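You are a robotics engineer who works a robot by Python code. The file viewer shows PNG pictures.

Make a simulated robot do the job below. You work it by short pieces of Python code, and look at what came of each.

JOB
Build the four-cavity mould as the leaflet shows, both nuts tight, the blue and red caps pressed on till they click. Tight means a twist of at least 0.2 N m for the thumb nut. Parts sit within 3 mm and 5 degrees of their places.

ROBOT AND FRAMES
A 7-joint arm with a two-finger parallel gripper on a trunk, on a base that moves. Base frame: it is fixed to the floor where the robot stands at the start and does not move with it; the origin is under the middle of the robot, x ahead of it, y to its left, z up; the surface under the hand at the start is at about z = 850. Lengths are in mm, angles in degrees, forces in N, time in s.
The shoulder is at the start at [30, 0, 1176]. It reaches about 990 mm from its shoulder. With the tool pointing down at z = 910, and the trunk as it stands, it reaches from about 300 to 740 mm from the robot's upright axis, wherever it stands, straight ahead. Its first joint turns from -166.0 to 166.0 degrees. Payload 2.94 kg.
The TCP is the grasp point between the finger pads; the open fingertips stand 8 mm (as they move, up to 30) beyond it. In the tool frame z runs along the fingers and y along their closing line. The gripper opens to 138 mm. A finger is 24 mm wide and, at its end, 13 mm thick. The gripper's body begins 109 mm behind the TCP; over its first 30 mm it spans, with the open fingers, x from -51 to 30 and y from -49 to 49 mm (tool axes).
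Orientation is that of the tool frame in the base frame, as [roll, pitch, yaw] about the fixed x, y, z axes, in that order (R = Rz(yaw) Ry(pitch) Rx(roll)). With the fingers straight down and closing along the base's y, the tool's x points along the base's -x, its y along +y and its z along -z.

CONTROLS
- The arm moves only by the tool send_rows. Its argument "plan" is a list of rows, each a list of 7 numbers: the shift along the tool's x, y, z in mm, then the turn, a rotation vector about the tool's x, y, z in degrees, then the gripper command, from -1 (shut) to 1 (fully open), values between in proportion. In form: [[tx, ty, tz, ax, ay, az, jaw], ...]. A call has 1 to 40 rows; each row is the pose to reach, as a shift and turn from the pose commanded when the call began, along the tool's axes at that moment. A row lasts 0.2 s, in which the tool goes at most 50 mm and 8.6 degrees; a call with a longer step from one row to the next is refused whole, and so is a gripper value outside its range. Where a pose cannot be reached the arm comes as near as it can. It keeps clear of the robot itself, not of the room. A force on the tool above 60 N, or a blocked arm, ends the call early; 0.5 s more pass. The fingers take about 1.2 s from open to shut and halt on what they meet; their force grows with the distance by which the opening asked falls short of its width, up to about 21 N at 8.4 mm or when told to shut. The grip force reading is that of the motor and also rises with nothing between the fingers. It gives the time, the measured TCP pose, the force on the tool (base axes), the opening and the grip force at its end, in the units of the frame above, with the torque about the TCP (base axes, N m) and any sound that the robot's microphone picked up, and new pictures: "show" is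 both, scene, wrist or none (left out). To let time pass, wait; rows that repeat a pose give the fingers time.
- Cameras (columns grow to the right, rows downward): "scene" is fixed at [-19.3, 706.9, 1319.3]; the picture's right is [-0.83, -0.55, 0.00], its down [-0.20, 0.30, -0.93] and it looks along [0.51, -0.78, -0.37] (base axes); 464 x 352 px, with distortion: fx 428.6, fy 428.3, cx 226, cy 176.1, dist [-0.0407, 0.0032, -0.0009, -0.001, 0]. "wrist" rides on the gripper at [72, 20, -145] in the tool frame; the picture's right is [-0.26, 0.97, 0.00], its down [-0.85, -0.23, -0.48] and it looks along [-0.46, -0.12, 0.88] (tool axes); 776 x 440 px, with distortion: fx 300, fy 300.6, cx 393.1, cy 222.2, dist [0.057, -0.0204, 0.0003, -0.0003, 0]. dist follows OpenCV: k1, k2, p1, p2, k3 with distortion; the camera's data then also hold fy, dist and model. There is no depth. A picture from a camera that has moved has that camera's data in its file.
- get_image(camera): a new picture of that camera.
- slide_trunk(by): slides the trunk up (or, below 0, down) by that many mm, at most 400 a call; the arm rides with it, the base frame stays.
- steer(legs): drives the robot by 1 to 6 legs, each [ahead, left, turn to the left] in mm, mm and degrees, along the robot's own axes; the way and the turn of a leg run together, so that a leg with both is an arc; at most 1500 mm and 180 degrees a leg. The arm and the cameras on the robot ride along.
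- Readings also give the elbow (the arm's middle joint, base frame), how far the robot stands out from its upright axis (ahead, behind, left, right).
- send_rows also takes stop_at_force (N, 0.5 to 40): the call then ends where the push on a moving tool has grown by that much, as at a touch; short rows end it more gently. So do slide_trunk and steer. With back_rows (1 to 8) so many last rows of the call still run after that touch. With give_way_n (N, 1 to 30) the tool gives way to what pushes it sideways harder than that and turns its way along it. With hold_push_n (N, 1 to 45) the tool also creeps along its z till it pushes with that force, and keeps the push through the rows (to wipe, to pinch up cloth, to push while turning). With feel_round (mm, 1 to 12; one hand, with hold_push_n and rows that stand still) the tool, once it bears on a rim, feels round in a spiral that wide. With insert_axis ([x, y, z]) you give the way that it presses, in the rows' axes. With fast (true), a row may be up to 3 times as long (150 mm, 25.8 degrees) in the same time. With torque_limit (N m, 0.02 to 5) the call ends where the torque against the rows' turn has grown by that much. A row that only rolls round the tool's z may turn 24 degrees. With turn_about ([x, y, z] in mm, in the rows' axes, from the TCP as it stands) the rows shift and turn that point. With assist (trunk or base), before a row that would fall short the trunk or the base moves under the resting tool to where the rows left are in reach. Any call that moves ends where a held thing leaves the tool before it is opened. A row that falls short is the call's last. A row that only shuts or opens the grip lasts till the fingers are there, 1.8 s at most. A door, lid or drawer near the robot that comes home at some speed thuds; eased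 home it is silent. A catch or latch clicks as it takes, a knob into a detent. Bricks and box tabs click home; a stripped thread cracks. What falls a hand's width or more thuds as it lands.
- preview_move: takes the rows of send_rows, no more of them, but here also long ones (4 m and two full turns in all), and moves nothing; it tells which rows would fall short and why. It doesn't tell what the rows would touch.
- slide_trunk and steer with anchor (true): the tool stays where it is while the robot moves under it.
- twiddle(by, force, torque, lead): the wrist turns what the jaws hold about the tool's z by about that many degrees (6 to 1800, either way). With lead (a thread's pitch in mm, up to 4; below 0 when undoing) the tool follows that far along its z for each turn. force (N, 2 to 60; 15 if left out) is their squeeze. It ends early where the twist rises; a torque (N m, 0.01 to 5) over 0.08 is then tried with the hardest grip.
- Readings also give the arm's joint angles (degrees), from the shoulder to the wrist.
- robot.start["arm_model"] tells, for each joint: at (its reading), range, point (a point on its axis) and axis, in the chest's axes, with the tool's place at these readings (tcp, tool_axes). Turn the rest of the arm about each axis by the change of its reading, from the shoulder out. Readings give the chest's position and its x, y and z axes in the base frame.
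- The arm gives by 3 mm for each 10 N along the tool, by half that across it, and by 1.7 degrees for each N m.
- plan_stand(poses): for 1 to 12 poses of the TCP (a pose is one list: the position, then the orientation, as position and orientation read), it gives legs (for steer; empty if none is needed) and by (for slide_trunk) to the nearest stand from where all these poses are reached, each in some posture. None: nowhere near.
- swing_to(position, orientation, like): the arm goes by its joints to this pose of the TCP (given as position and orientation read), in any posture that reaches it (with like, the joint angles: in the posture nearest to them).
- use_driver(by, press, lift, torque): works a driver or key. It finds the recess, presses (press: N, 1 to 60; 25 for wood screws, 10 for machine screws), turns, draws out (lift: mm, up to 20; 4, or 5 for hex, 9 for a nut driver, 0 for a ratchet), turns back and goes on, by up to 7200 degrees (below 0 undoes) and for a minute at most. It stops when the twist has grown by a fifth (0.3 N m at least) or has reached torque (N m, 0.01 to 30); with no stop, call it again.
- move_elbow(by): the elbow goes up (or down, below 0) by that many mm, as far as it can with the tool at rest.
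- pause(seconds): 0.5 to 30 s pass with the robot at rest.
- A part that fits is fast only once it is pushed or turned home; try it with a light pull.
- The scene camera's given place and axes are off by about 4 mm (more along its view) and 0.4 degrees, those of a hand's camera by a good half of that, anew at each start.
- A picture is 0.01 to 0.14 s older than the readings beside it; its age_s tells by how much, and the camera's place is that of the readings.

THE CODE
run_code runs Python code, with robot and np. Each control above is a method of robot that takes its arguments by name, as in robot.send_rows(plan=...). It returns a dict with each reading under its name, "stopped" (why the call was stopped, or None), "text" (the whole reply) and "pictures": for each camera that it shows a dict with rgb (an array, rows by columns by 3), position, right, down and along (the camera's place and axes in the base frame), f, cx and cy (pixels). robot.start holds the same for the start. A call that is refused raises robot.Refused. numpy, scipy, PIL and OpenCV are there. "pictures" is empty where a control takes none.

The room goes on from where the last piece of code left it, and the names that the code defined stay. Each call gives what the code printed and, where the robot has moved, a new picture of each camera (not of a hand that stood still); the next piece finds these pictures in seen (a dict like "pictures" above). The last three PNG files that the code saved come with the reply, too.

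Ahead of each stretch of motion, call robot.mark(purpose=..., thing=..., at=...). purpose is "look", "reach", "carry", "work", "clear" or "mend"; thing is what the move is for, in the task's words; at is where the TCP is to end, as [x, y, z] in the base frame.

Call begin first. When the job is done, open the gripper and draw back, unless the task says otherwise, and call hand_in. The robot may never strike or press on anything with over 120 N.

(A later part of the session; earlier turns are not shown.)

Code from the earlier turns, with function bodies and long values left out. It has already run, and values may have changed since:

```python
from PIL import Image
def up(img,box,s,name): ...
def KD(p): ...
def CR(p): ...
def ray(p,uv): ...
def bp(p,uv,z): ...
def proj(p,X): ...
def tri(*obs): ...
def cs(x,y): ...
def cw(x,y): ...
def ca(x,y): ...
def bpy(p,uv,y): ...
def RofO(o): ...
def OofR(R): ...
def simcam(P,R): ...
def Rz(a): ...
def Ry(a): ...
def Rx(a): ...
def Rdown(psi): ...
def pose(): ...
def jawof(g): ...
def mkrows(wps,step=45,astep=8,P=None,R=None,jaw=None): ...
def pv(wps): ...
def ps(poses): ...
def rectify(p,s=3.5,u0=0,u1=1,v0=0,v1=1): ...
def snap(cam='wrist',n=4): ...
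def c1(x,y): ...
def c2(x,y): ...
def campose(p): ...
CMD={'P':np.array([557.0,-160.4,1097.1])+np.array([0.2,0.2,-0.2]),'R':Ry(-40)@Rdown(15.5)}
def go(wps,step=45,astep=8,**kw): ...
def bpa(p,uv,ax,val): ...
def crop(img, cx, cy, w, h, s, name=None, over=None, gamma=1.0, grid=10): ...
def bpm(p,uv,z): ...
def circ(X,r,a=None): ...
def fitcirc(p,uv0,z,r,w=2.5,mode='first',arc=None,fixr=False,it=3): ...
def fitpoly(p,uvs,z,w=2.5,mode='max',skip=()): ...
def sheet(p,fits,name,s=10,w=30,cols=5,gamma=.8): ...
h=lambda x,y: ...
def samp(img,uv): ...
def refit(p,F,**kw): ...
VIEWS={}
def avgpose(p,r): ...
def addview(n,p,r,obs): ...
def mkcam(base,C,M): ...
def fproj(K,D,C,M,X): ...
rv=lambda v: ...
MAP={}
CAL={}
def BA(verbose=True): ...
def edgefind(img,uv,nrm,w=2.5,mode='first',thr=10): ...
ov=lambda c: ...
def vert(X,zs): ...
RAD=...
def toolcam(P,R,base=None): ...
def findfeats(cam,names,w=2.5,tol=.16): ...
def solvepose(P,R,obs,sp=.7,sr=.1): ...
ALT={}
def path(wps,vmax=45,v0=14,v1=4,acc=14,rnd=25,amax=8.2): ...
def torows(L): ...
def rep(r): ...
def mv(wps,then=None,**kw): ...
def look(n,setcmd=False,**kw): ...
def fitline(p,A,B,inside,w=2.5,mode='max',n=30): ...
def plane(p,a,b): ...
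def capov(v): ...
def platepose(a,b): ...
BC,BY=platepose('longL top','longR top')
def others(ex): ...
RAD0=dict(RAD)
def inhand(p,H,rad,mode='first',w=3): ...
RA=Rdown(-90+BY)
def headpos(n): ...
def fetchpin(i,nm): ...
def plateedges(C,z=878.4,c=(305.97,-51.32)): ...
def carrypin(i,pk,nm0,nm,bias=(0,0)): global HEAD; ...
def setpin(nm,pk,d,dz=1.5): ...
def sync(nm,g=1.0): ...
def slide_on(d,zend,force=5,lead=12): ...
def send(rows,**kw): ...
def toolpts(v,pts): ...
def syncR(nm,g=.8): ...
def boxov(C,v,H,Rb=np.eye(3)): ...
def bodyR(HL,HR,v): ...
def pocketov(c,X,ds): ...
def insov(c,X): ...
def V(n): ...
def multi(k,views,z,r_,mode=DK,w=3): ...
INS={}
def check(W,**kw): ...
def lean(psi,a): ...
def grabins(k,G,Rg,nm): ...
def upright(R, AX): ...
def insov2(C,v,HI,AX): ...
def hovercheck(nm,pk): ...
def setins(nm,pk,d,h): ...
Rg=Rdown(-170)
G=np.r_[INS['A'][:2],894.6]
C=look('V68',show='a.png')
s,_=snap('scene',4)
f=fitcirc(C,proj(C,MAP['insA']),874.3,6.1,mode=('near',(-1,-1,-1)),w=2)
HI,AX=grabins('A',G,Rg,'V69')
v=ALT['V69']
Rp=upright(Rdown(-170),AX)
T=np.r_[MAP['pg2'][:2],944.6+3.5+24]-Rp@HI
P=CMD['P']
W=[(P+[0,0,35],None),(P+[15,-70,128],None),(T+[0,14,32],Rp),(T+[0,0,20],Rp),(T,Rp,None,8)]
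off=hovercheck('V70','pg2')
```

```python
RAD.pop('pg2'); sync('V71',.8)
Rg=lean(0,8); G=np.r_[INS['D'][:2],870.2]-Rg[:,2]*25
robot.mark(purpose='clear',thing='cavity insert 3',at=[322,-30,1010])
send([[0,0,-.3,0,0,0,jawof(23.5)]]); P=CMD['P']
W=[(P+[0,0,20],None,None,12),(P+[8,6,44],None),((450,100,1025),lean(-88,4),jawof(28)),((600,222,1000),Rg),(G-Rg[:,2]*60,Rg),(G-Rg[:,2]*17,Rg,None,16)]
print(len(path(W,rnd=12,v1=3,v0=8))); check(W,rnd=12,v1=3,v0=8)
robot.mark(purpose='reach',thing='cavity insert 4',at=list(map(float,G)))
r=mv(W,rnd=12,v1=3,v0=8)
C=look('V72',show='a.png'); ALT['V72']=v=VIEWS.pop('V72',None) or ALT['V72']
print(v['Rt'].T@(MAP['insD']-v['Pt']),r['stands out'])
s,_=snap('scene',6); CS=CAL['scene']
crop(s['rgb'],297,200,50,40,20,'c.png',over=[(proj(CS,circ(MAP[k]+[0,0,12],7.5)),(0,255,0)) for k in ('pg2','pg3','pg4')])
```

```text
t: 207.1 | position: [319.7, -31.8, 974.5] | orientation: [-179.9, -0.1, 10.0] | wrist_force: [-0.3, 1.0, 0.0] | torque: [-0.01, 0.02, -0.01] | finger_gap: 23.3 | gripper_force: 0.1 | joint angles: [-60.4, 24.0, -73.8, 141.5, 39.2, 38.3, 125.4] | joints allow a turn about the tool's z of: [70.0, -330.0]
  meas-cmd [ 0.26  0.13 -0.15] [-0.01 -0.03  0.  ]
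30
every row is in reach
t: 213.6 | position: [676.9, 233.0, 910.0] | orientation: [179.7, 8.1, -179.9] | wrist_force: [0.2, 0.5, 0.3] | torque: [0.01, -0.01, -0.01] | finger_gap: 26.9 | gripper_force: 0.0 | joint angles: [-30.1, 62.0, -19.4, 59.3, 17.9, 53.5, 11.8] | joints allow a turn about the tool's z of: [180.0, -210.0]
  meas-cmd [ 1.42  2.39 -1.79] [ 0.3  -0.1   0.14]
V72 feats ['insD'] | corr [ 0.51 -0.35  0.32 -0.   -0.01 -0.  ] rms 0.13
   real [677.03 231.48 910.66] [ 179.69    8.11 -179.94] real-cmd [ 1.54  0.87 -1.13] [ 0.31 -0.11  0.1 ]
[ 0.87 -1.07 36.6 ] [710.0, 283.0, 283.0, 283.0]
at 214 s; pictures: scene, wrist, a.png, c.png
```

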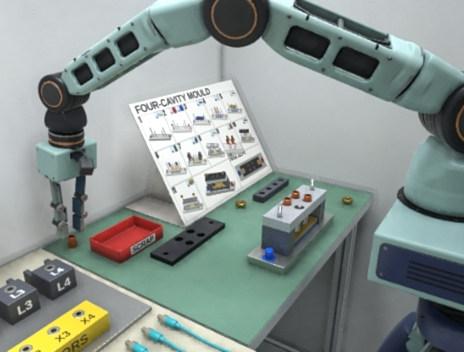

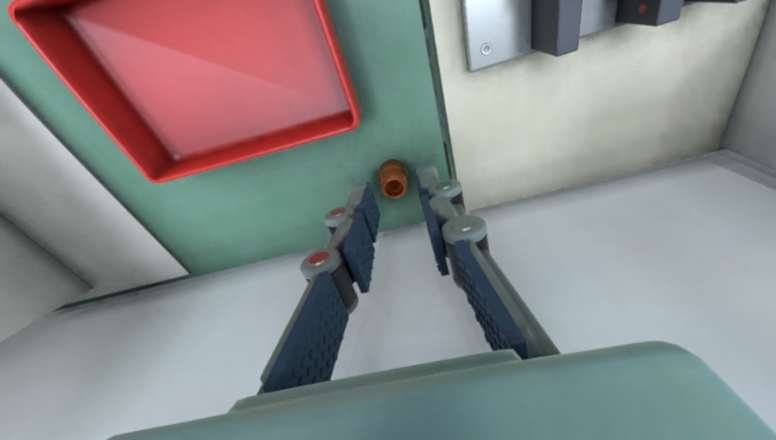

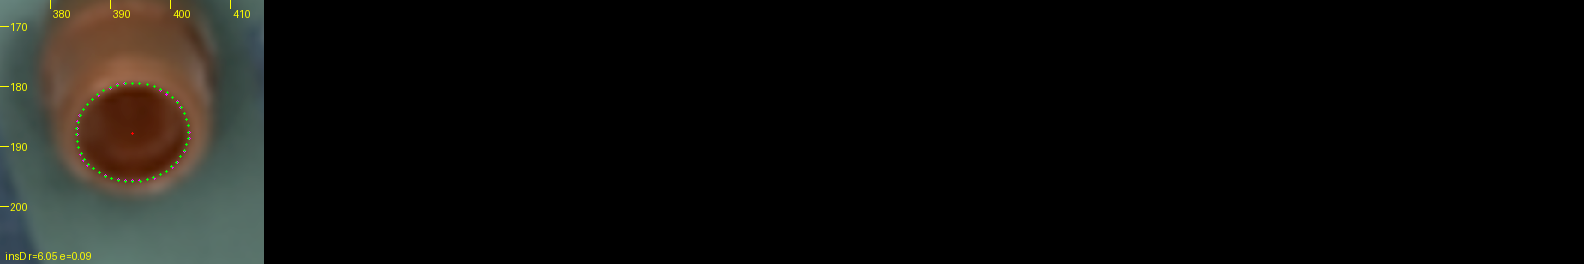

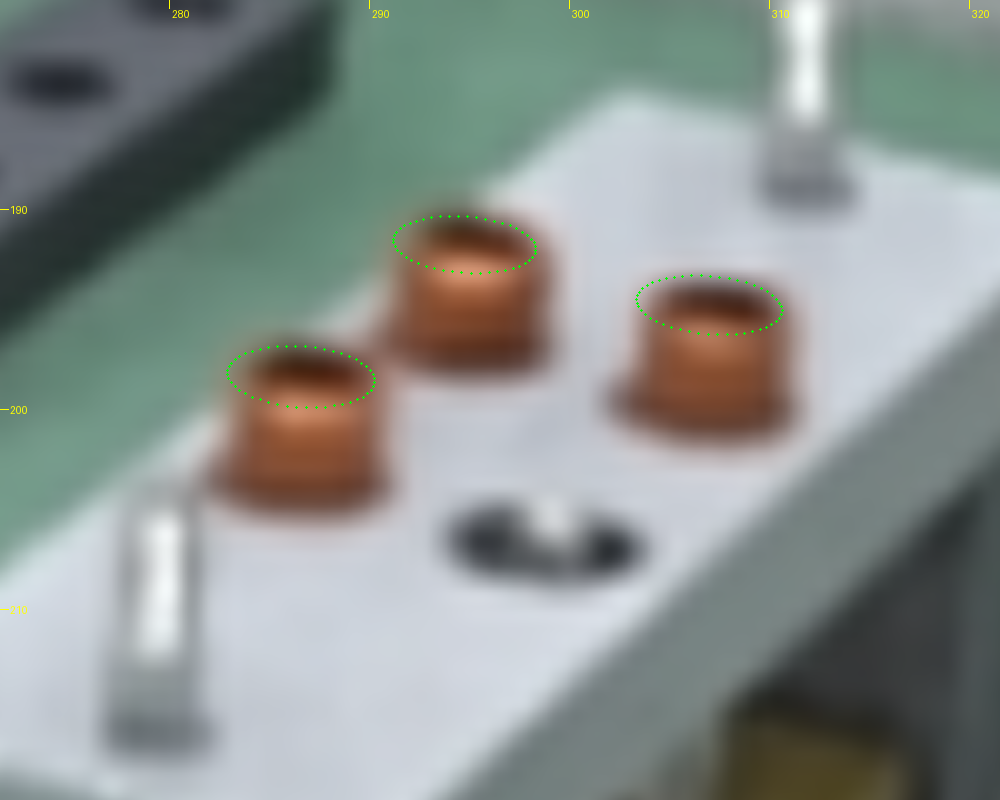

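```python
sync('V72',.7); syncR('V72',.4)
HI,AX=grabins('D',G,Rg,'V73')
v=ALT['V73']; crop(v['cam']['rgb'],395,190,60,60,12,'b.png',gamma=.8,over=insov2(v['cam'],v,HI,AX))
Rp=upright(lean(-170,8),AX); T=np.r_[MAP['pg1'][:2],944.6+4+24]-Rp@HI
robot.mark(purpose='carry',thing='cavity insert 4',at=[float(T[0]),float(T[1]),974.])
P=CMD['P']
W=[(P+[-4,0,35],None,None,22),(P+[-75,-8,105],lean(-5,8)),((450,105,1030),lean(-88,8)),(T+[6,6,40],Rp),(T+[0,0,20],Rp),(T,Rp,None,8)]
print(len(path(W,rnd=12,v1=2.5))); check(W,rnd=12,v1=2.5); r=mv(W,rnd=12,v1=2.5)
off=hovercheck('V74','pg1')
```

```text
t: 215.0 | position: [678.5, 230.0, 896.4] | orientation: [179.9, 7.6, -179.9] | wrist_force: [0.1, 0.7, 0.3] | torque: [-0.02, -0.02, 0.01] | finger_gap: 17.1 | gripper_force: 20.6 | joint angles: [-29.6, 63.9, -19.1, 58.2, 17.9, 53.2, 11.8] | joints allow a turn about the tool's z of: [180.0, -210.0]
  meas-cmd [ 0.65 -0.61  1.44] [0.1  0.4  0.11]
V73 feats [] | corr None rms None
   real [677.67 229.46 896.16] [ 179.94    7.61 -179.89] real-cmd [-0.18 -1.15  1.21] [0.06 0.39 0.11]
in hand [-0.89  0.2  22.18] r 6.14 e 0.13 table [ 0.16 -0.93  0.  ]
30
every row is in reach
t: 221.3 | position: [295.4, -31.0, 995.4] | orientation: [180.0, 7.8, 10.1] | wrist_force: [1.0, 0.1, -0.6] | torque: [-0.01, 0.0, -0.02] | finger_gap: 17.1 | gripper_force: 21.1 | joint angles: [-66.3, 26.3, -80.0, 138.8, 31.1, 48.5, 132.5] | joints allow a turn about the tool's z of: [80.0, -340.0]
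  meas-cmd [-0.38 -0.42  0.94] [0.02 0.2  0.1 ]
V74 feats ['nut2', 'longR top'] | corr [-0.04  0.11 -0.16  0.03  0.   -0.01] rms 0.05
   real [295.04 -31.11 994.57] [-179.96    7.81    9.94] real-cmd [-0.75 -0.53  0.11] [ 0.06  0.21 -0.06]
slip [0.07 0.03 0.  ] r 6.04 e 0.15
bottom-pocket [-0.85 -0.45  8.25]
at 221 s; pictures: scene, wrist, b.png, a.png, c.png
```

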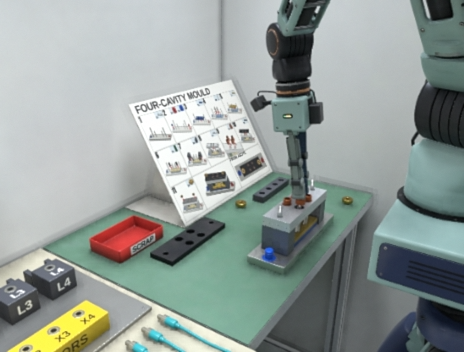

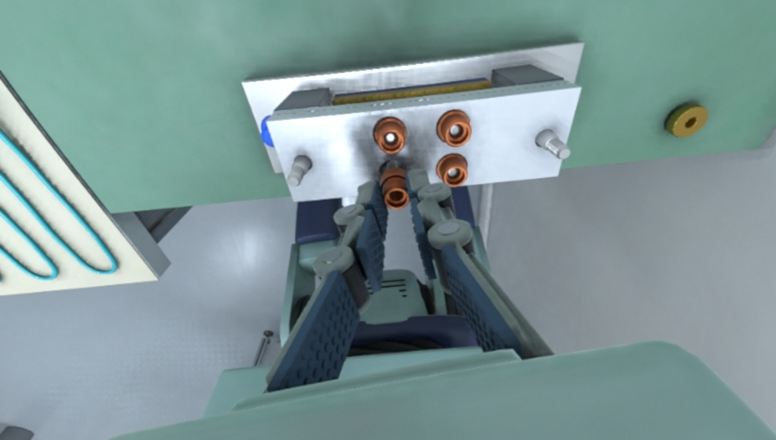

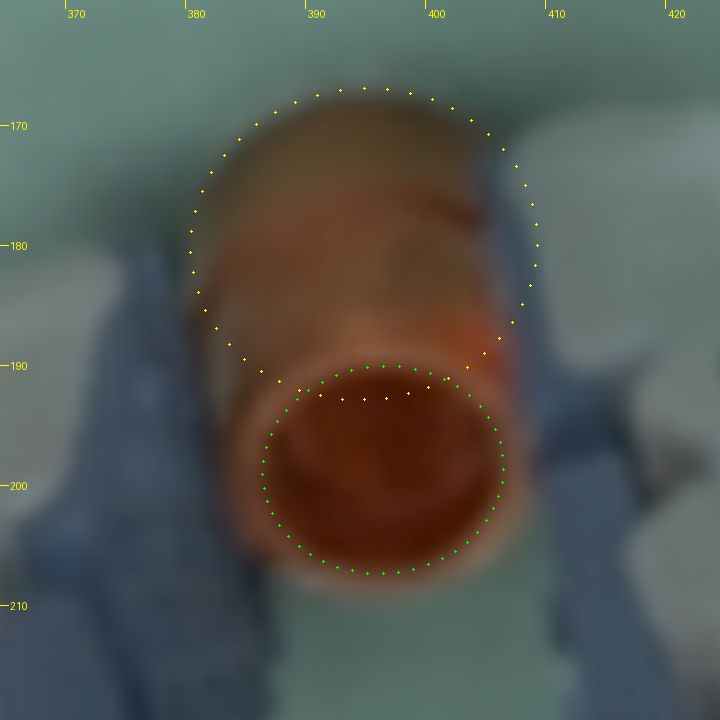

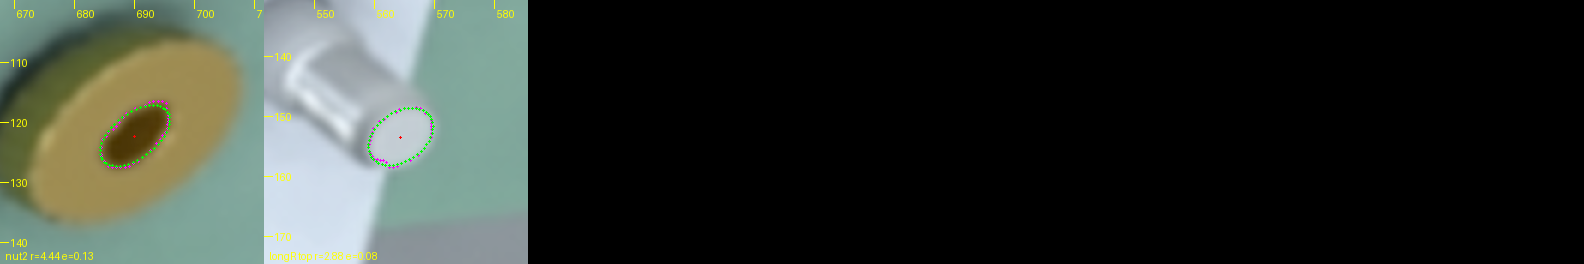

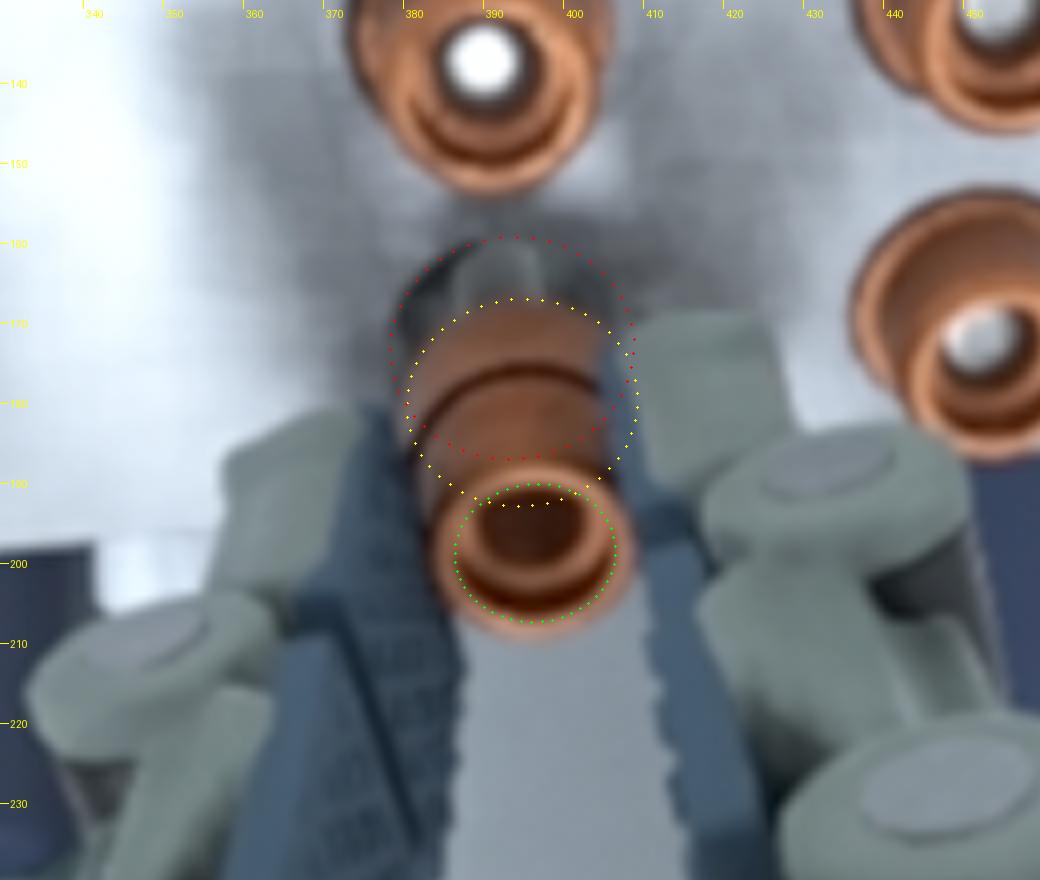

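```python
setins('V75','pg1',(.7,.5),off[2])
for n in ('V74','V75'):
    c=ALT[n]['cam']
    for k in ('pg2','pg3','pg4'):
        f=fitcirc(c,proj(c,MAP[k]+[0,0,13]),953.5,6.05,mode=('near',(-1,-1,-1)),w=2); print(n,k,f['X'],'r %.2f e %.2f'%(f['r'],f['res']))
```

```text
t: 224.1 | position: [296.2, -29.3, 973.9] | orientation: [-179.9, 7.8, 10.1] | wrist_force: [-0.2, 0.2, 0.2] | torque: [0.0, 0.01, 0.0] | finger_gap: 17.1 | gripper_force: 20.7 | joint angles: [-61.1, 28.2, -73.9, 139.5, 34.8, 45.7, 129.8] | joints allow a turn about the tool's z of: [70.0, -340.0] | stopped in row 11: the force on the tool changed by as much as was asked; the commanded pose now lies on the row's line, as far along as the tool got
  meas-cmd [-0.28  0.78 -0.  ] [0.12 0.21 0.09]
V75 feats ['nut2', 'longR top'] | corr [-0.07 -0.9   0.39  0.    0.04 -0.07] rms 0.22
   real [295.36 -30.4  974.24] [-179.94    7.8     9.93] real-cmd [-1.13 -0.33  0.34] [ 0.08  0.21 -0.08]
slip [-0.32 -0.04  0.  ] r 5.82 e 0.32
bottom-pocket [ -0.91   0.2  -12.08]
V74 pg2 [319.92 -31.93 953.5 ] r 6.05 e 0.18
V74 pg3 [291.78 -71.29 953.5 ] r 5.95 e 0.25
V74 pg4 [319.92 -71.98 953.5 ] r 5.98 e 0.22
V75 pg2 [320.01 -32.37 953.5 ] r 6.08 e 0.17
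V75 pg3 [291.94 -71.49 953.5 ] r 5.94 e 0.19
V75 pg4 [319.96 -72.19 953.5 ] r 6.02 e 0.14
at 224 s; pictures: scene, wrist, c.png
```

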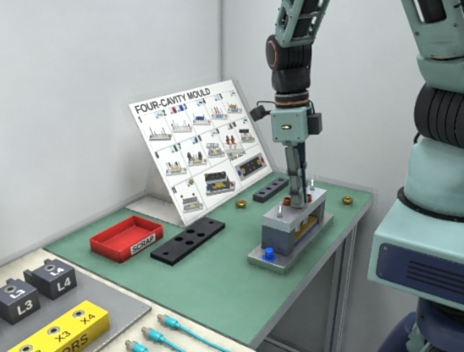

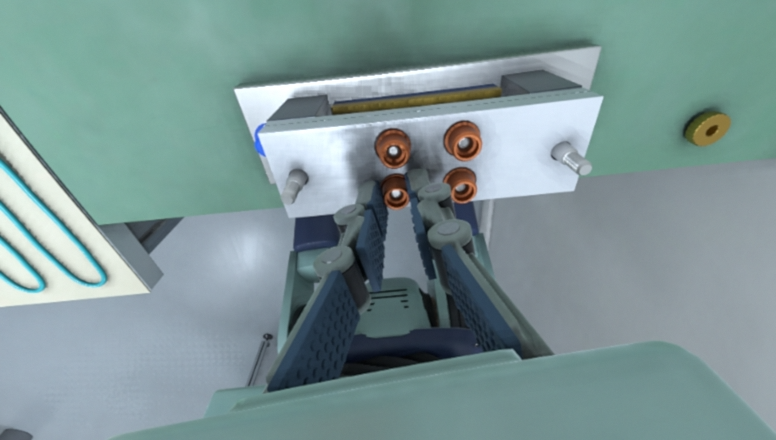

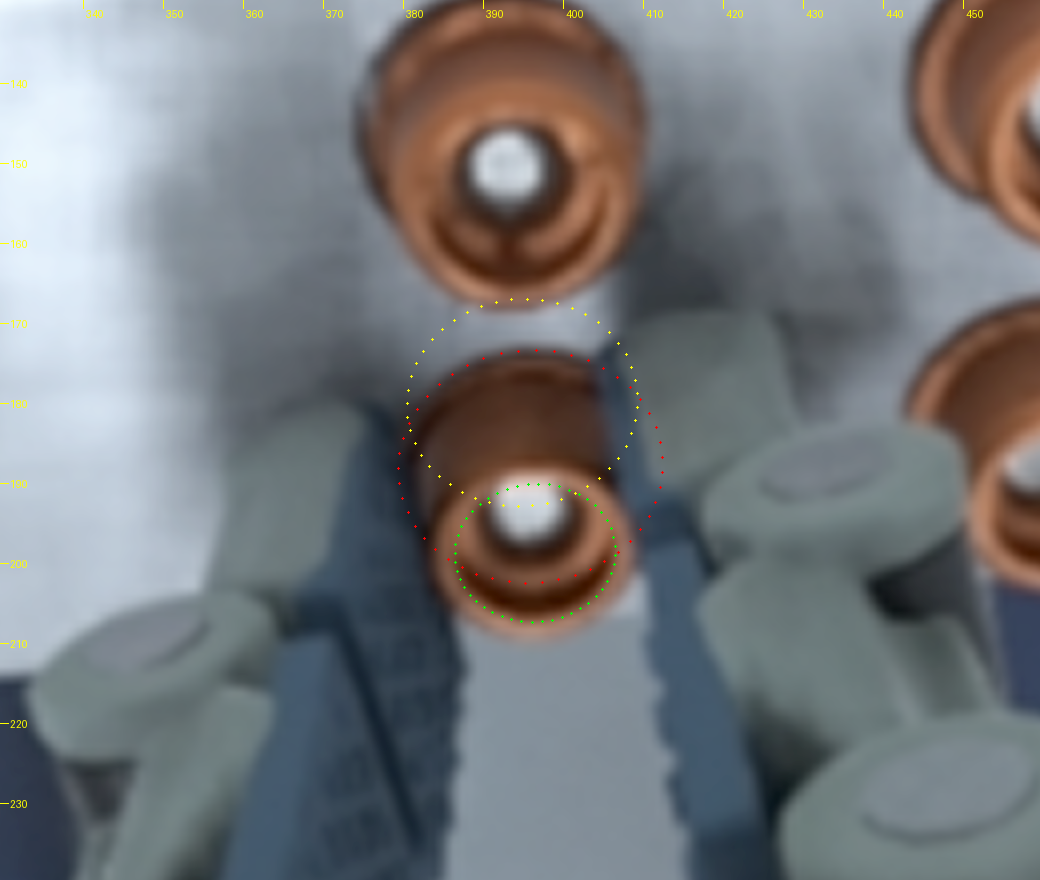

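```python
RAD.pop('pg1'); sync('V75',.8); syncR('V75',.5)
c,yw=platepose('kL','kR'); print(c,yw)
Rg=Rdown(-90+yw); G=np.r_[c[:2],882.2]
robot.mark(purpose='clear',thing='cavity insert 4',at=[299,-30,1012])
send([[0,0,-.3,0,0,0,jawof(23.5)]]); P=CMD['P']
W=[(P+[0,0,20],None,None,12),(P+[8,3,44],None),(G+[-25,-8,115],Rg,jawof(67)),(G+[0,0,70],Rg),(G+[0,0,20],Rg,None,16)]
check(W,rnd=12,v1=3,v0=8)
robot.mark(purpose='reach',thing='black plate',at=list(map(float,G)))
r=mv(W,rnd=12,v1=3,v0=8)
C=look('V76',show='a.png'); ALT['V76']=v=VIEWS.pop('V76')
print(v['Rt'].T@(c-v['Pt']))
s,_=snap('scene',6)
crop(s['rgb'],297,200,50,40,20,'c.png',over=[(proj(CS,circ(MAP[k]+[0,0,12],7.5)),(0,255,0)) for k in ('pg1','pg2','pg3','pg4')])
```

```text
[488.87  78.03 861.8 ] 0.38578274216996444
t: 224.7 | position: [296.5, -29.8, 973.9] | orientation: [-179.9, 7.8, 10.1] | wrist_force: [-0.4, -0.2, -0.1] | torque: [0.03, -0.03, 0.0] | finger_gap: 23.4 | gripper_force: 0.1 | joint angles: [-60.9, 28.3, -73.9, 139.4, 34.8, 45.7, 129.7] | joints allow a turn about the tool's z of: [70.0, -340.0]
  meas-cmd [ 0.88  0.53 -0.57] [0.08 0.11 0.12]
every row is in reach
t: 229.0 | position: [488.2, 78.3, 901.2] | orientation: [-179.9, 0.3, 90.2] | wrist_force: [0.0, 0.3, 0.5] | torque: [-0.02, 0.0, 0.0] | finger_gap: 66.7 | gripper_force: 0.2 | joint angles: [-37.8, 42.8, -35.5, 109.7, 37.8, 39.8, 69.1] | joints allow a turn about the tool's z of: [120.0, -320.0]
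  meas-cmd [-0.67  0.27 -1.  ] [-0.3   0.1  -0.19]
V76 feats ['kL', 'kR', 'k1', 'k2', 'k3'] | corr [-0.6  -0.3   0.49  0.02  0.01  0.05] rms 0.56
   real [486.99  77.71 901.49] [-179.92    0.16   90.23] real-cmd [-1.88 -0.32 -0.71] [-0.16  0.08 -0.16]
[ 0.43  1.93 39.69]
at 229 s; pictures: scene, wrist, a.png, c.png
```

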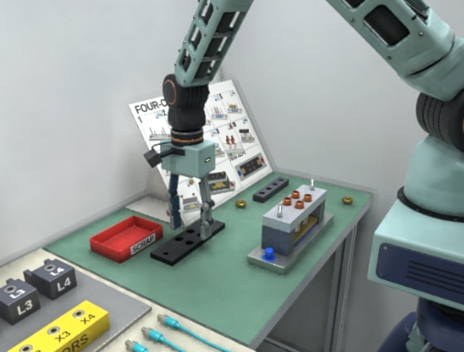

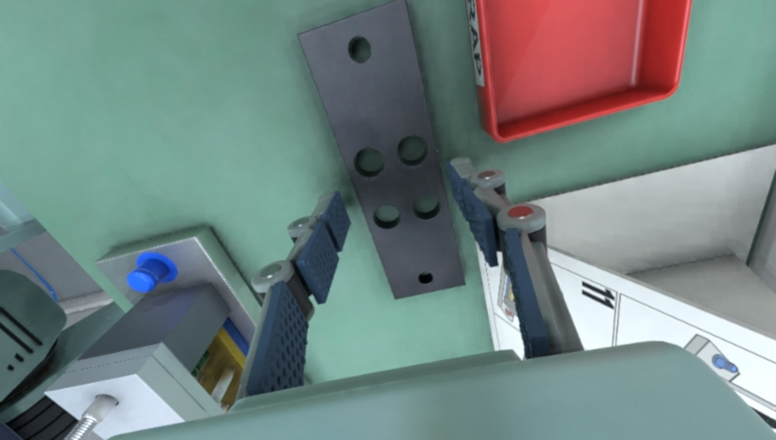

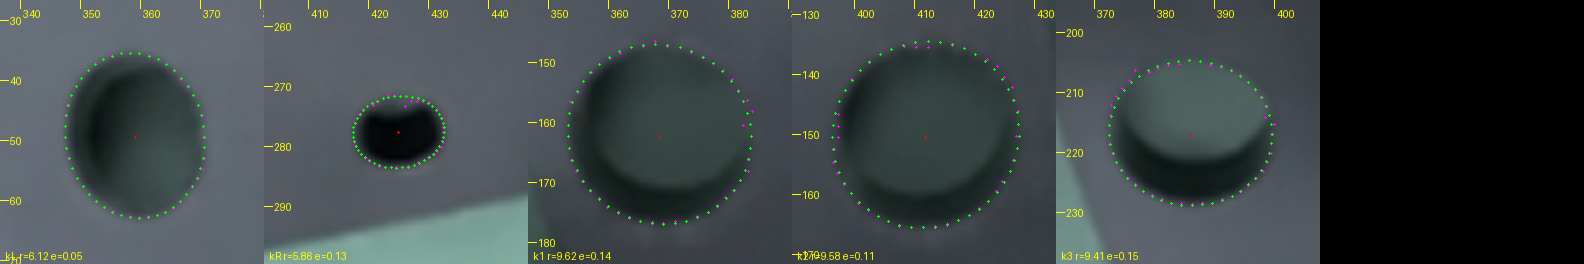

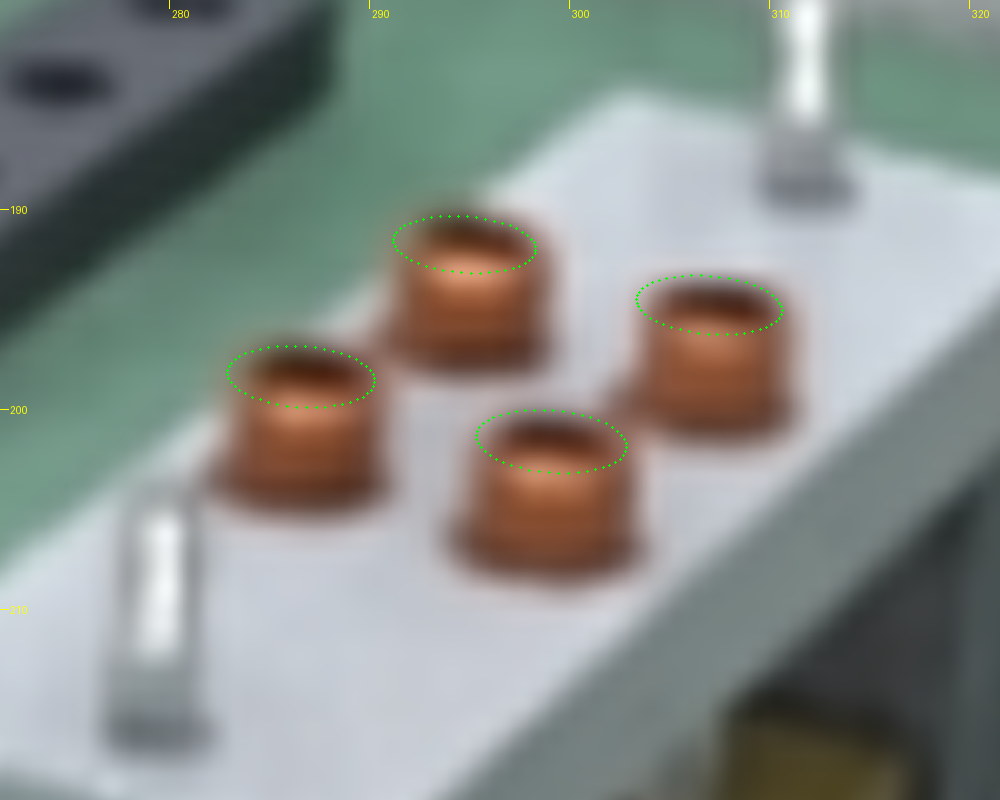

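```python
sync('V76',.8); syncR('V76',.5)
r=mv([(G+[0,0,.4],Rg)],vmax=8,v0=7,v1=2.5,then=[-1]); assert 54<r['finger_gap']<61
BLK=['kL','kR','k1','k2','k3','k4']
for k in BLK[2:]: RAD[k]=9.5
RAD['kL']=6; RAD['kR']=5.9
C=look('V77',names=BLK); v=VIEWS.pop('V77',None) or ALT['V77']; ALT['V77']=v
RAD0.update({k:RAD[k] for k in BLK})
H0={k:v['Rt'].T@(MAP[k]-v['Pt']) for k in BLK}
HK=inhand(v['p'],H0,RAD0); print(np.linalg.norm(HK['kL']-HK['kR']))
for k in BLK: RAD.pop(k)
assert abs(np.linalg.norm(HK['kL']-HK['kR'])-158)<1
RBk=bodyR(HK['kL'],HK['kR'],v); Rp=RA@RBk.T; hc=(HK['kL']+HK['kR'])/2
T=np.r_[BC[:2],967+4+11.7]-Rp@hc
robot.mark(purpose='carry',thing='black plate',at=[float(T[0]),float(T[1]),973.])
sync('V77',.5); P=CMD['P']
W=[(P+[0,0,25],None,None,16),(P+[-50,-20,138],None),(T+[6,4,24],Rp),(T+[0,0,17],Rp),(T,Rp,None,7)]
r=mv(W,rnd=12,v1=2.5,v0=8,vmax=40,acc=12)
C=look('V78',show='a.png'); v=VIEWS.pop('V78',None) or ALT['V78']; ALT['V78']=v
H=inhand(v['p'],HK,RAD0,w=2,mode='near')
for k,p in (('kL','longL top'),('kR','longR top')): print(k,v['Pt']+v['Rt']@(HK[k]+RBk@[0,0,11.7])-MAP[p])
crop(C['rgb'],385,170,220,340,3.5,'c.png',gamma=.8)
```

```text
t: 231.2 | position: [489.4, 78.9, 883.4] | orientation: [-179.9, 0.3, 90.3] | wrist_force: [0.4, -0.3, 0.4] | torque: [0.02, 0.07, 0.0] | finger_gap: 58.0 | gripper_force: 21.5 | joint angles: [-36.4, 44.9, -33.8, 109.2, 39.2, 38.1, 68.0] | joints allow a turn about the tool's z of: [120.0, -320.0]
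  meas-cmd [0.53 0.87 0.8 ] [-0.3   0.1  -0.09]
V77 feats ['kL', 'kR', 'k1', 'k3'] | corr [-0.13 -0.01  0.27  0.05  0.01  0.02] rms 0.68
   real [488.9   77.92 883.84] [-179.85    0.13   90.3 ] real-cmd [ 0.04 -0.11  1.24] [-0.13  0.15 -0.09]
   kL [79.15 -0.12 21.86] d [-0.03 -0.02  0.  ] r 6.14 e 0.09
   kR [-79.02   0.15  22.22] d [-0.17  0.    0.  ] r 5.81 e 0.13
   k1 [ 20.2  -13.88  22.03] d [0.17 0.13 0.  ] r 9.68 e 0.15
   k2 [20.16 14.05 21.92] d [ 0.02 -0.02  0.  ] r 9.55 e 0.19
   k3 [-19.9  -14.05  22.13] d [ 0.07 -0.08  0.  ] r 9.42 e 0.16
   k4 [-19.76  14.24  22.02] d [0.15 0.13 0.  ] r 9.53 e 0.18
158.17288083288366
t: 234.5 | position: [308.1, -52.0, 1004.6] | orientation: [-179.8, 0.3, 90.2] | wrist_force: [-0.3, -0.1, -2.8] | torque: [-0.01, 0.0, -0.01] | finger_gap: 58.0 | gripper_force: 21.3 | joint angles: [-50.4, 4.7, -62.3, 141.4, 6.7, 36.7, 72.6] | joints allow a turn about the tool's z of: [160.0, -250.0]
  meas-cmd [ 1.65 -0.67 -0.14] [-0.17  0.05  0.21]
V78 feats ['nut2', 'nut1', 'longL top'] | corr [-0.08  0.14  0.18  0.02 -0.04  0.05] rms 0.14
   real [ 307.55  -52.34 1004.95] [-179.81    0.19   90.23] real-cmd [ 1.1  -1.    0.21] [-0.06  0.04  0.23]
   kL [79.14 -0.09 21.86] d [-0.01  0.03  0.  ] r 6.17 e 0.10
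   kR [-79.03   0.19  22.22] d [-0.    0.04  0.  ] r 5.84 e 0.13
   k1 [ 20.12 -14.16  22.03] d [-0.08 -0.28  0.  ] r 9.54 e 0.22
   k2 [20.3  14.14 21.92] d [0.14 0.09 0.  ] r 9.80 e 0.29
   k3 [-20.11 -13.97  22.13] d [-0.2   0.08  0.  ] r 9.44 e 0.22
   k4 [-19.89  14.21  22.02] d [-0.13 -0.03  0.  ] r 9.50 e 0.24
kL [ 0.54 -0.98  4.09]
kR [ 1.29 -1.12  4.21]
at 235 s; pictures: scene, wrist, a.png, c.png
```

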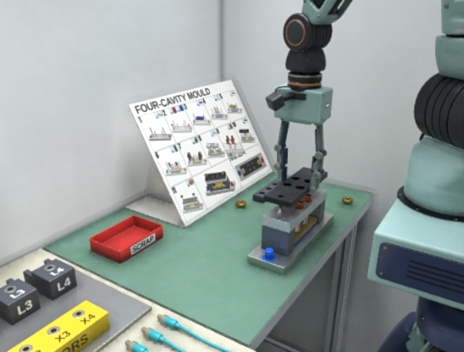

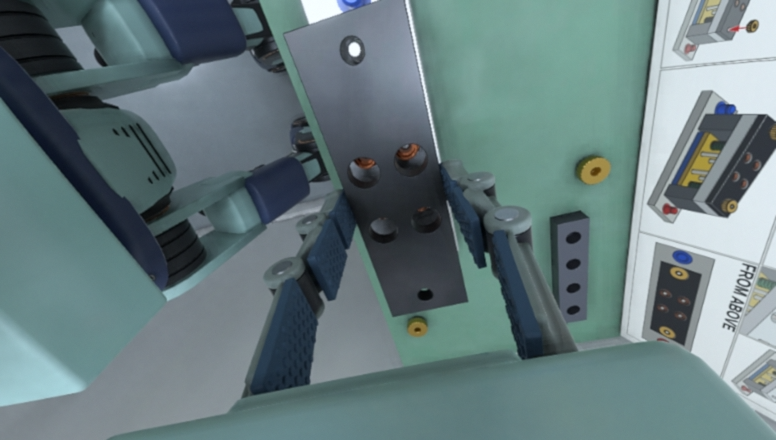

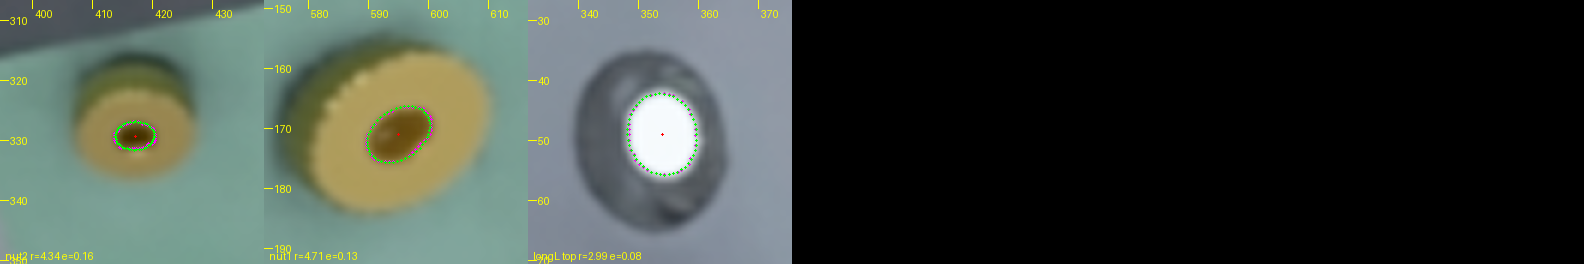

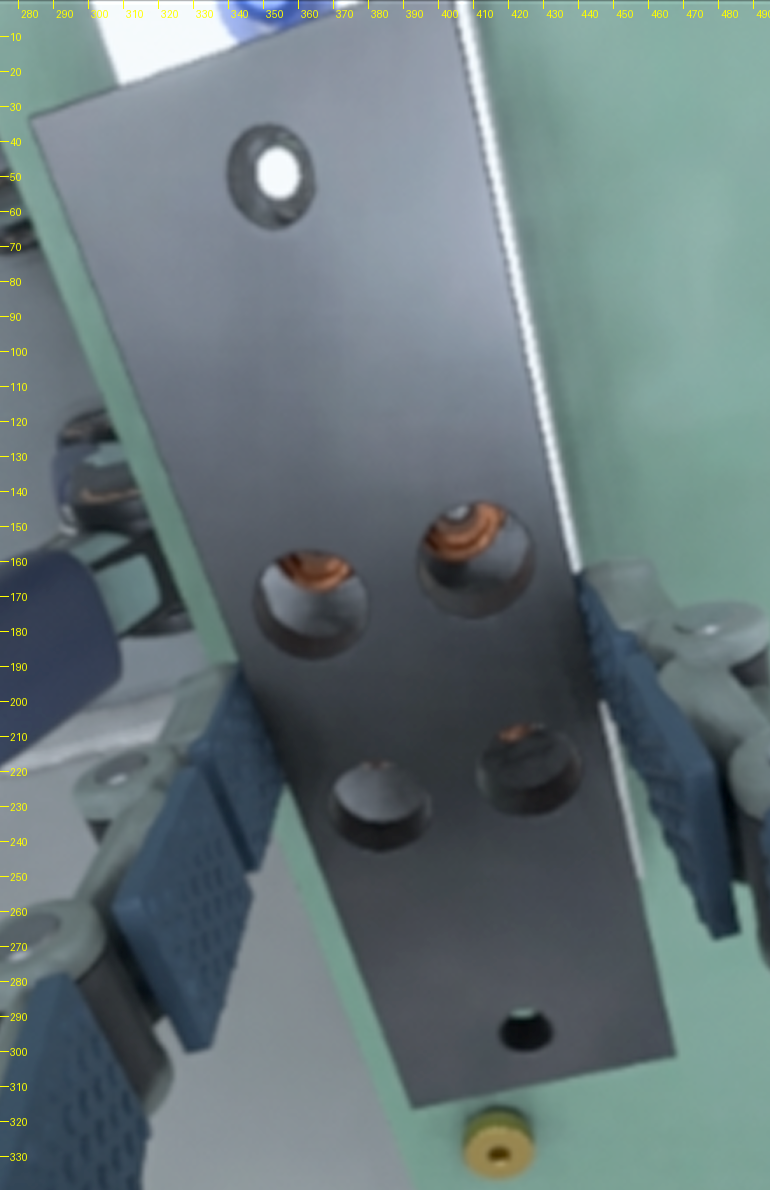

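```python
P=CMD['P']+[-1.05,.85,0]; R=Rz(-.2)@CMD['R']
r=mv([(P+[0,0,-2],R,None,2),(P+[0,0,-24],None,None,3.2),(np.r_[P[:2],969],None,None,2.5)],vmax=5,v0=2,v1=2,rnd=0,stop_at_force=9)
C=look('V79',show='a.png'); v=VIEWS.pop('V79',None) or ALT['V79']; ALT['V79']=v
for k in HK: print(k,v['Pt']+v['Rt']@HK[k])
crop(C['rgb'],385,170,220,340,3.5,'c.png',gamma=.8)
```

```text
t: 237.7 | position: [306.6, -49.3, 973.6] | orientation: [-179.9, 0.2, 89.8] | wrist_force: [-0.1, -0.3, -2.5] | torque: [0.04, 0.03, 0.02] | finger_gap: 58.0 | gripper_force: 20.9 | joint angles: [-42.9, 12.0, -56.1, 143.2, 19.1, 31.5, 61.3] | joints allow a turn about the tool's z of: [160.0, -250.0] | stopped in row 13: the force on the tool changed by as much as was asked; the commanded pose now lies on the row's line, as far along as the tool got
  meas-cmd [ 1.2   1.18 -0.01] [-0.07 -0.05  0.01]
V79 feats ['nut2', 'nut1', 'longL top', 'longR top'] | corr [-0.26 -0.56  0.49 -0.   -0.01 -0.01] rms 0.43
   real [306.19 -50.68 974.25] [-179.89    0.17   89.74] real-cmd [ 0.79 -0.2   0.64] [-0.04 -0.05 -0.06]
kL [306.39  28.4  952.15]
kR [ 305.93 -129.77  952.26]
k1 [292.36 -30.48 952.19]
k2 [320.29 -30.65 952.24]
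k3 [292.   -70.58 952.2 ]
k4 [320.3  -70.57 952.25]
at 238 s; pictures: scene, wrist, a.png, c.png
```

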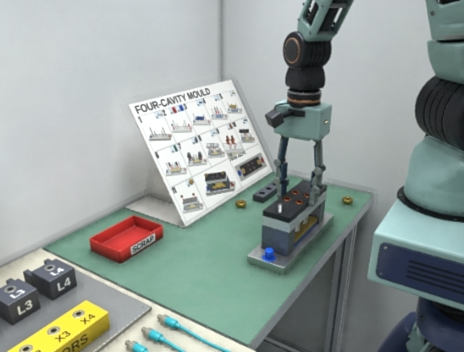

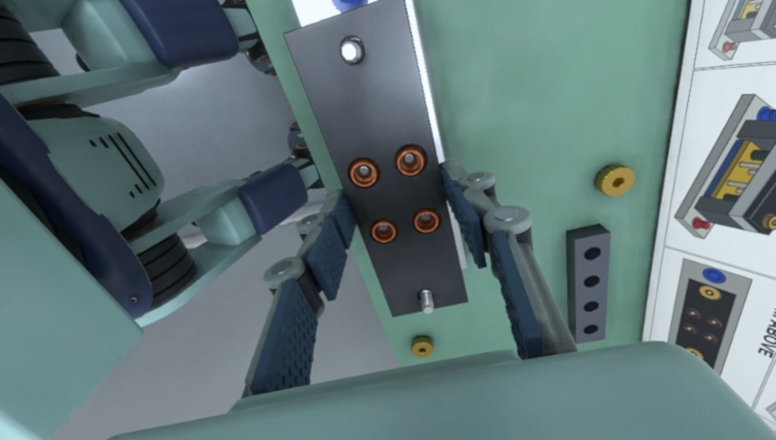

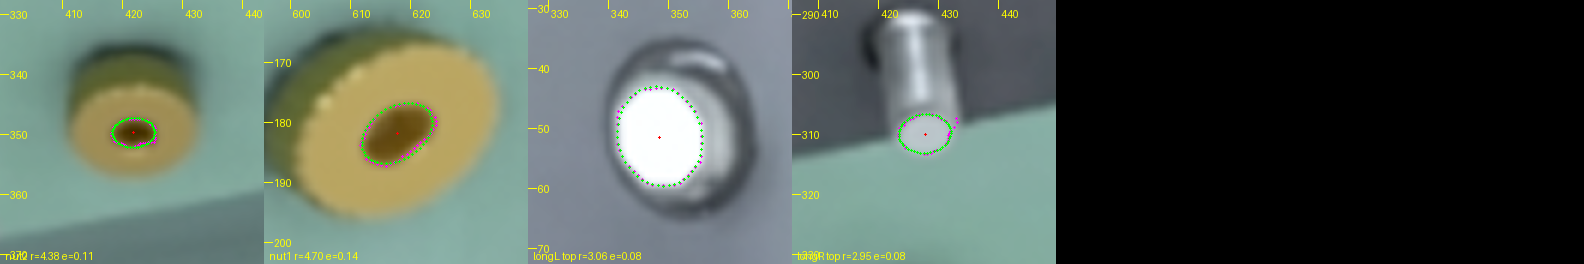

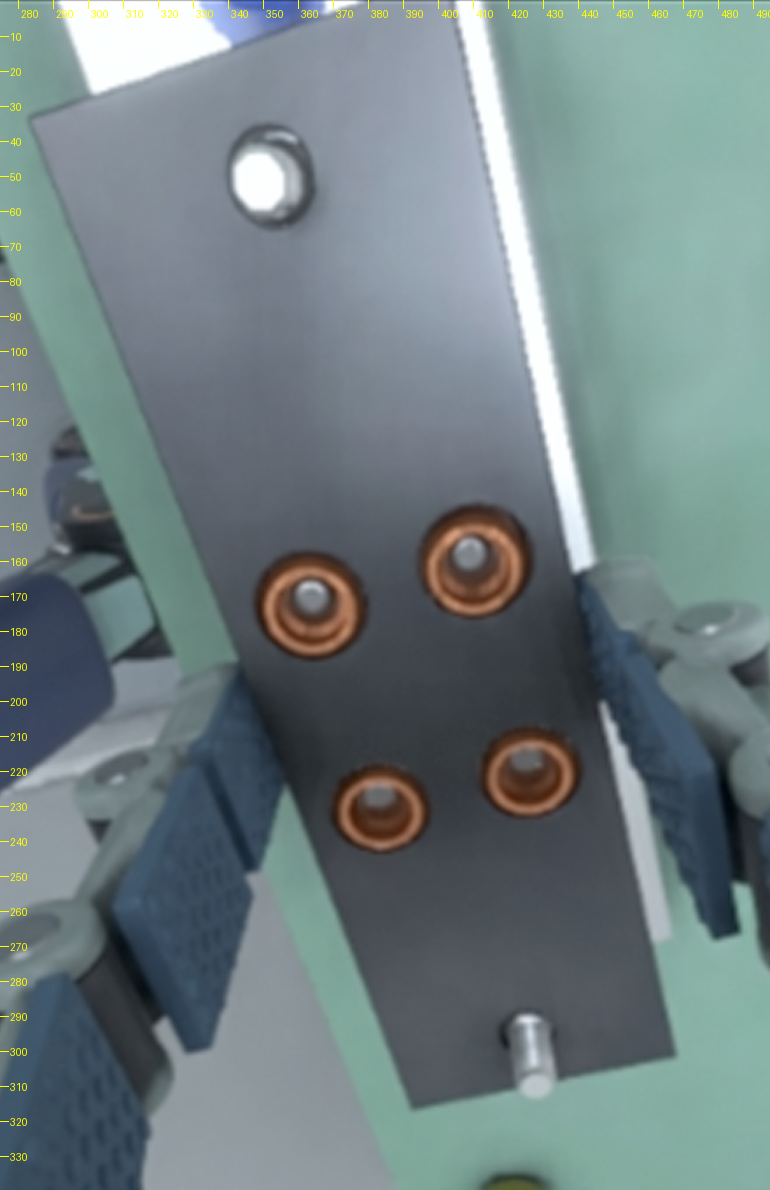

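```python
c=ALT['V57']['cam']; X=MAP['longL top']
a=crop(c['rgb'],85,345,100,80,8,over=[(proj(c,[[X[0]+4*.75,X[1]+4*.66,z] for z in (967,962,957,952,947)]),(255,0,0))])
def nutov(c,X,R=14): return [(proj(c,circ([X[0],X[1],z],R)),col) for z,col in [(863.5,(0,255,0)),(850.3,(255,0,0))]]
tl=[a]
for nm,k in [('V48','nut1'),('V36','nut2'),('V66','nut2'),('V60','nut2')]:
    c=V(nm)['cam']; q=proj(c,MAP[k]-[0,0,5])
    if nm=='V36': c=V('V14')['cam']; q=proj(c,MAP[k]-[0,0,5])
    if nm!='V66': tl.append(crop(c['rgb'],q[0],q[1],75,60,800/75,over=nutov(c,MAP[k]))[:640,:800])
Image.fromarray(np.vstack([np.hstack(tl[:2]),np.hstack(tl[2:4])])).save('a.png')
c=V('V60')['cam']; f=fitcirc(c,proj(c,MAP['nut2']),863.5,14,mode=('max',(1,.3,-1)),w=4); print(f['X'],f['r'],f['res'])
```

```text
[ 272.13 -295.7   863.5 ] 12.949146698077048 0.2443599106945657
at 238 s; pictures: a.png
```

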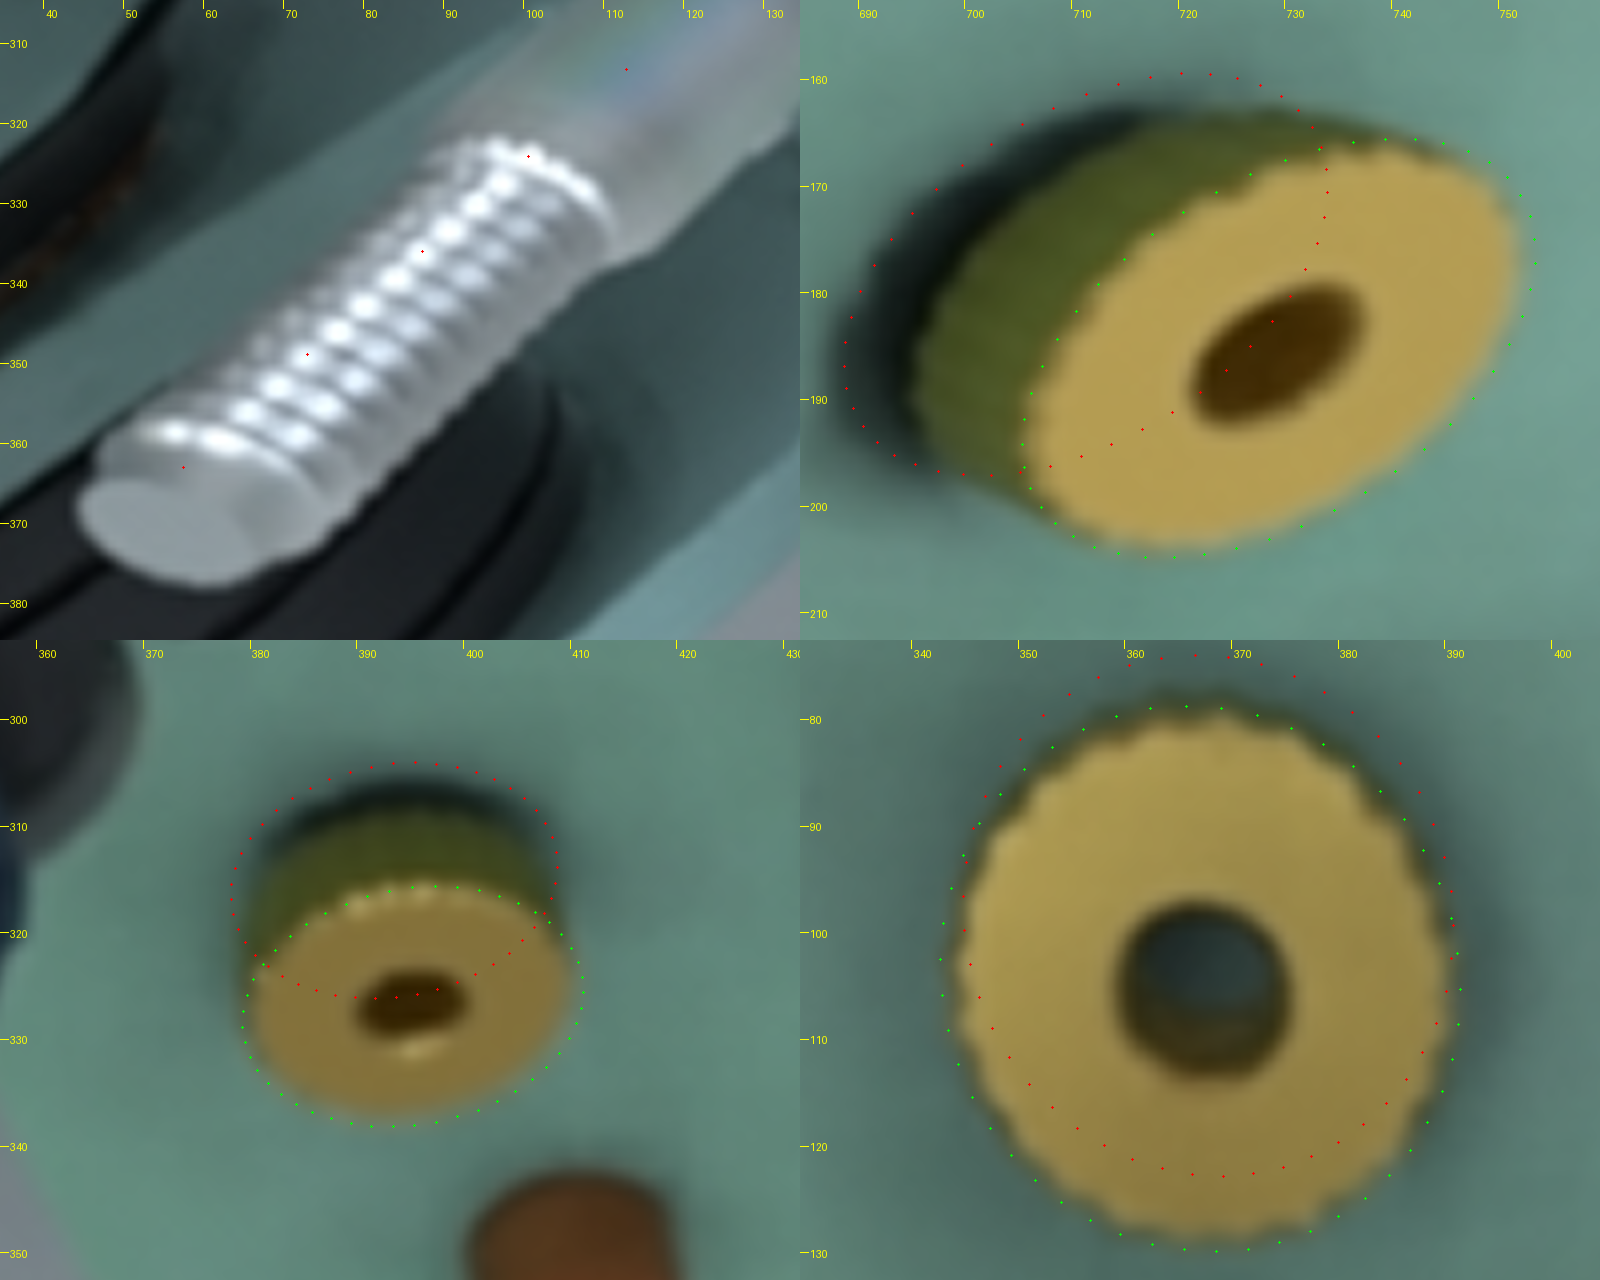

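```python
sync('V79',.8)
print(CMD['P'])
robot.mark(purpose='clear',thing='black plate',at=[306.2,-50.7,1000])
P0=CMD['P'].copy()
r=send(torows([(P0,CMD['R'],jawof(67))]))
R45=Rdown(-45)
N1=MAP['nut1']
W=[(P0+[0,0,26],None,jawof(67),10),(np.array([370,-70,1005.]),Rdown(-75),jawof(56)),(np.array([470,-120,950.]),R45,jawof(44)),(np.r_[N1[:2],903.],R45,jawof(44),14)]
check(W)
robot.mark(purpose='reach',thing='thumb nut',at=[488.4,-127.6,885])
r=mv(W)
```

```text
[306.03 -50.64 974.12]
t: 238.3 | position: [307.6, -50.2, 974.1] | orientation: [-179.9, 0.2, 89.8] | wrist_force: [-0.1, 0.1, -0.1] | mean force: [0.21, -0.16, -0.92] | torque: [0.06, -0.01, -0.05] | finger_gap: 66.8 | gripper_force: 0.0 | joint angles: [-42.9, 12.2, -55.9, 143.0, 19.3, 31.6, 61.3] | joints allow a turn about the tool's z of: [160.0, -250.0]
  meas-cmd [ 1.57  0.44 -0.02] [-0.07 -0.05  0.01]
every row is in reach
t: 241.8 | position: [489.9, -127.0, 903.2] | orientation: [179.9, 0.0, 134.9] | wrist_force: [0.6, -0.1, -0.8] | torque: [0.0, -0.04, -0.01] | finger_gap: 44.1 | gripper_force: 0.1 | joint angles: [-7.2, 41.8, -29.2, 107.2, 31.5, 39.2, 4.2] | joints allow a turn about the tool's z of: [190.0, -250.0]
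  meas-cmd [1.48 0.56 0.2 ] [ 0.07 -0.07 -0.1 ]
at 242 s; pictures: scene, wrist
```

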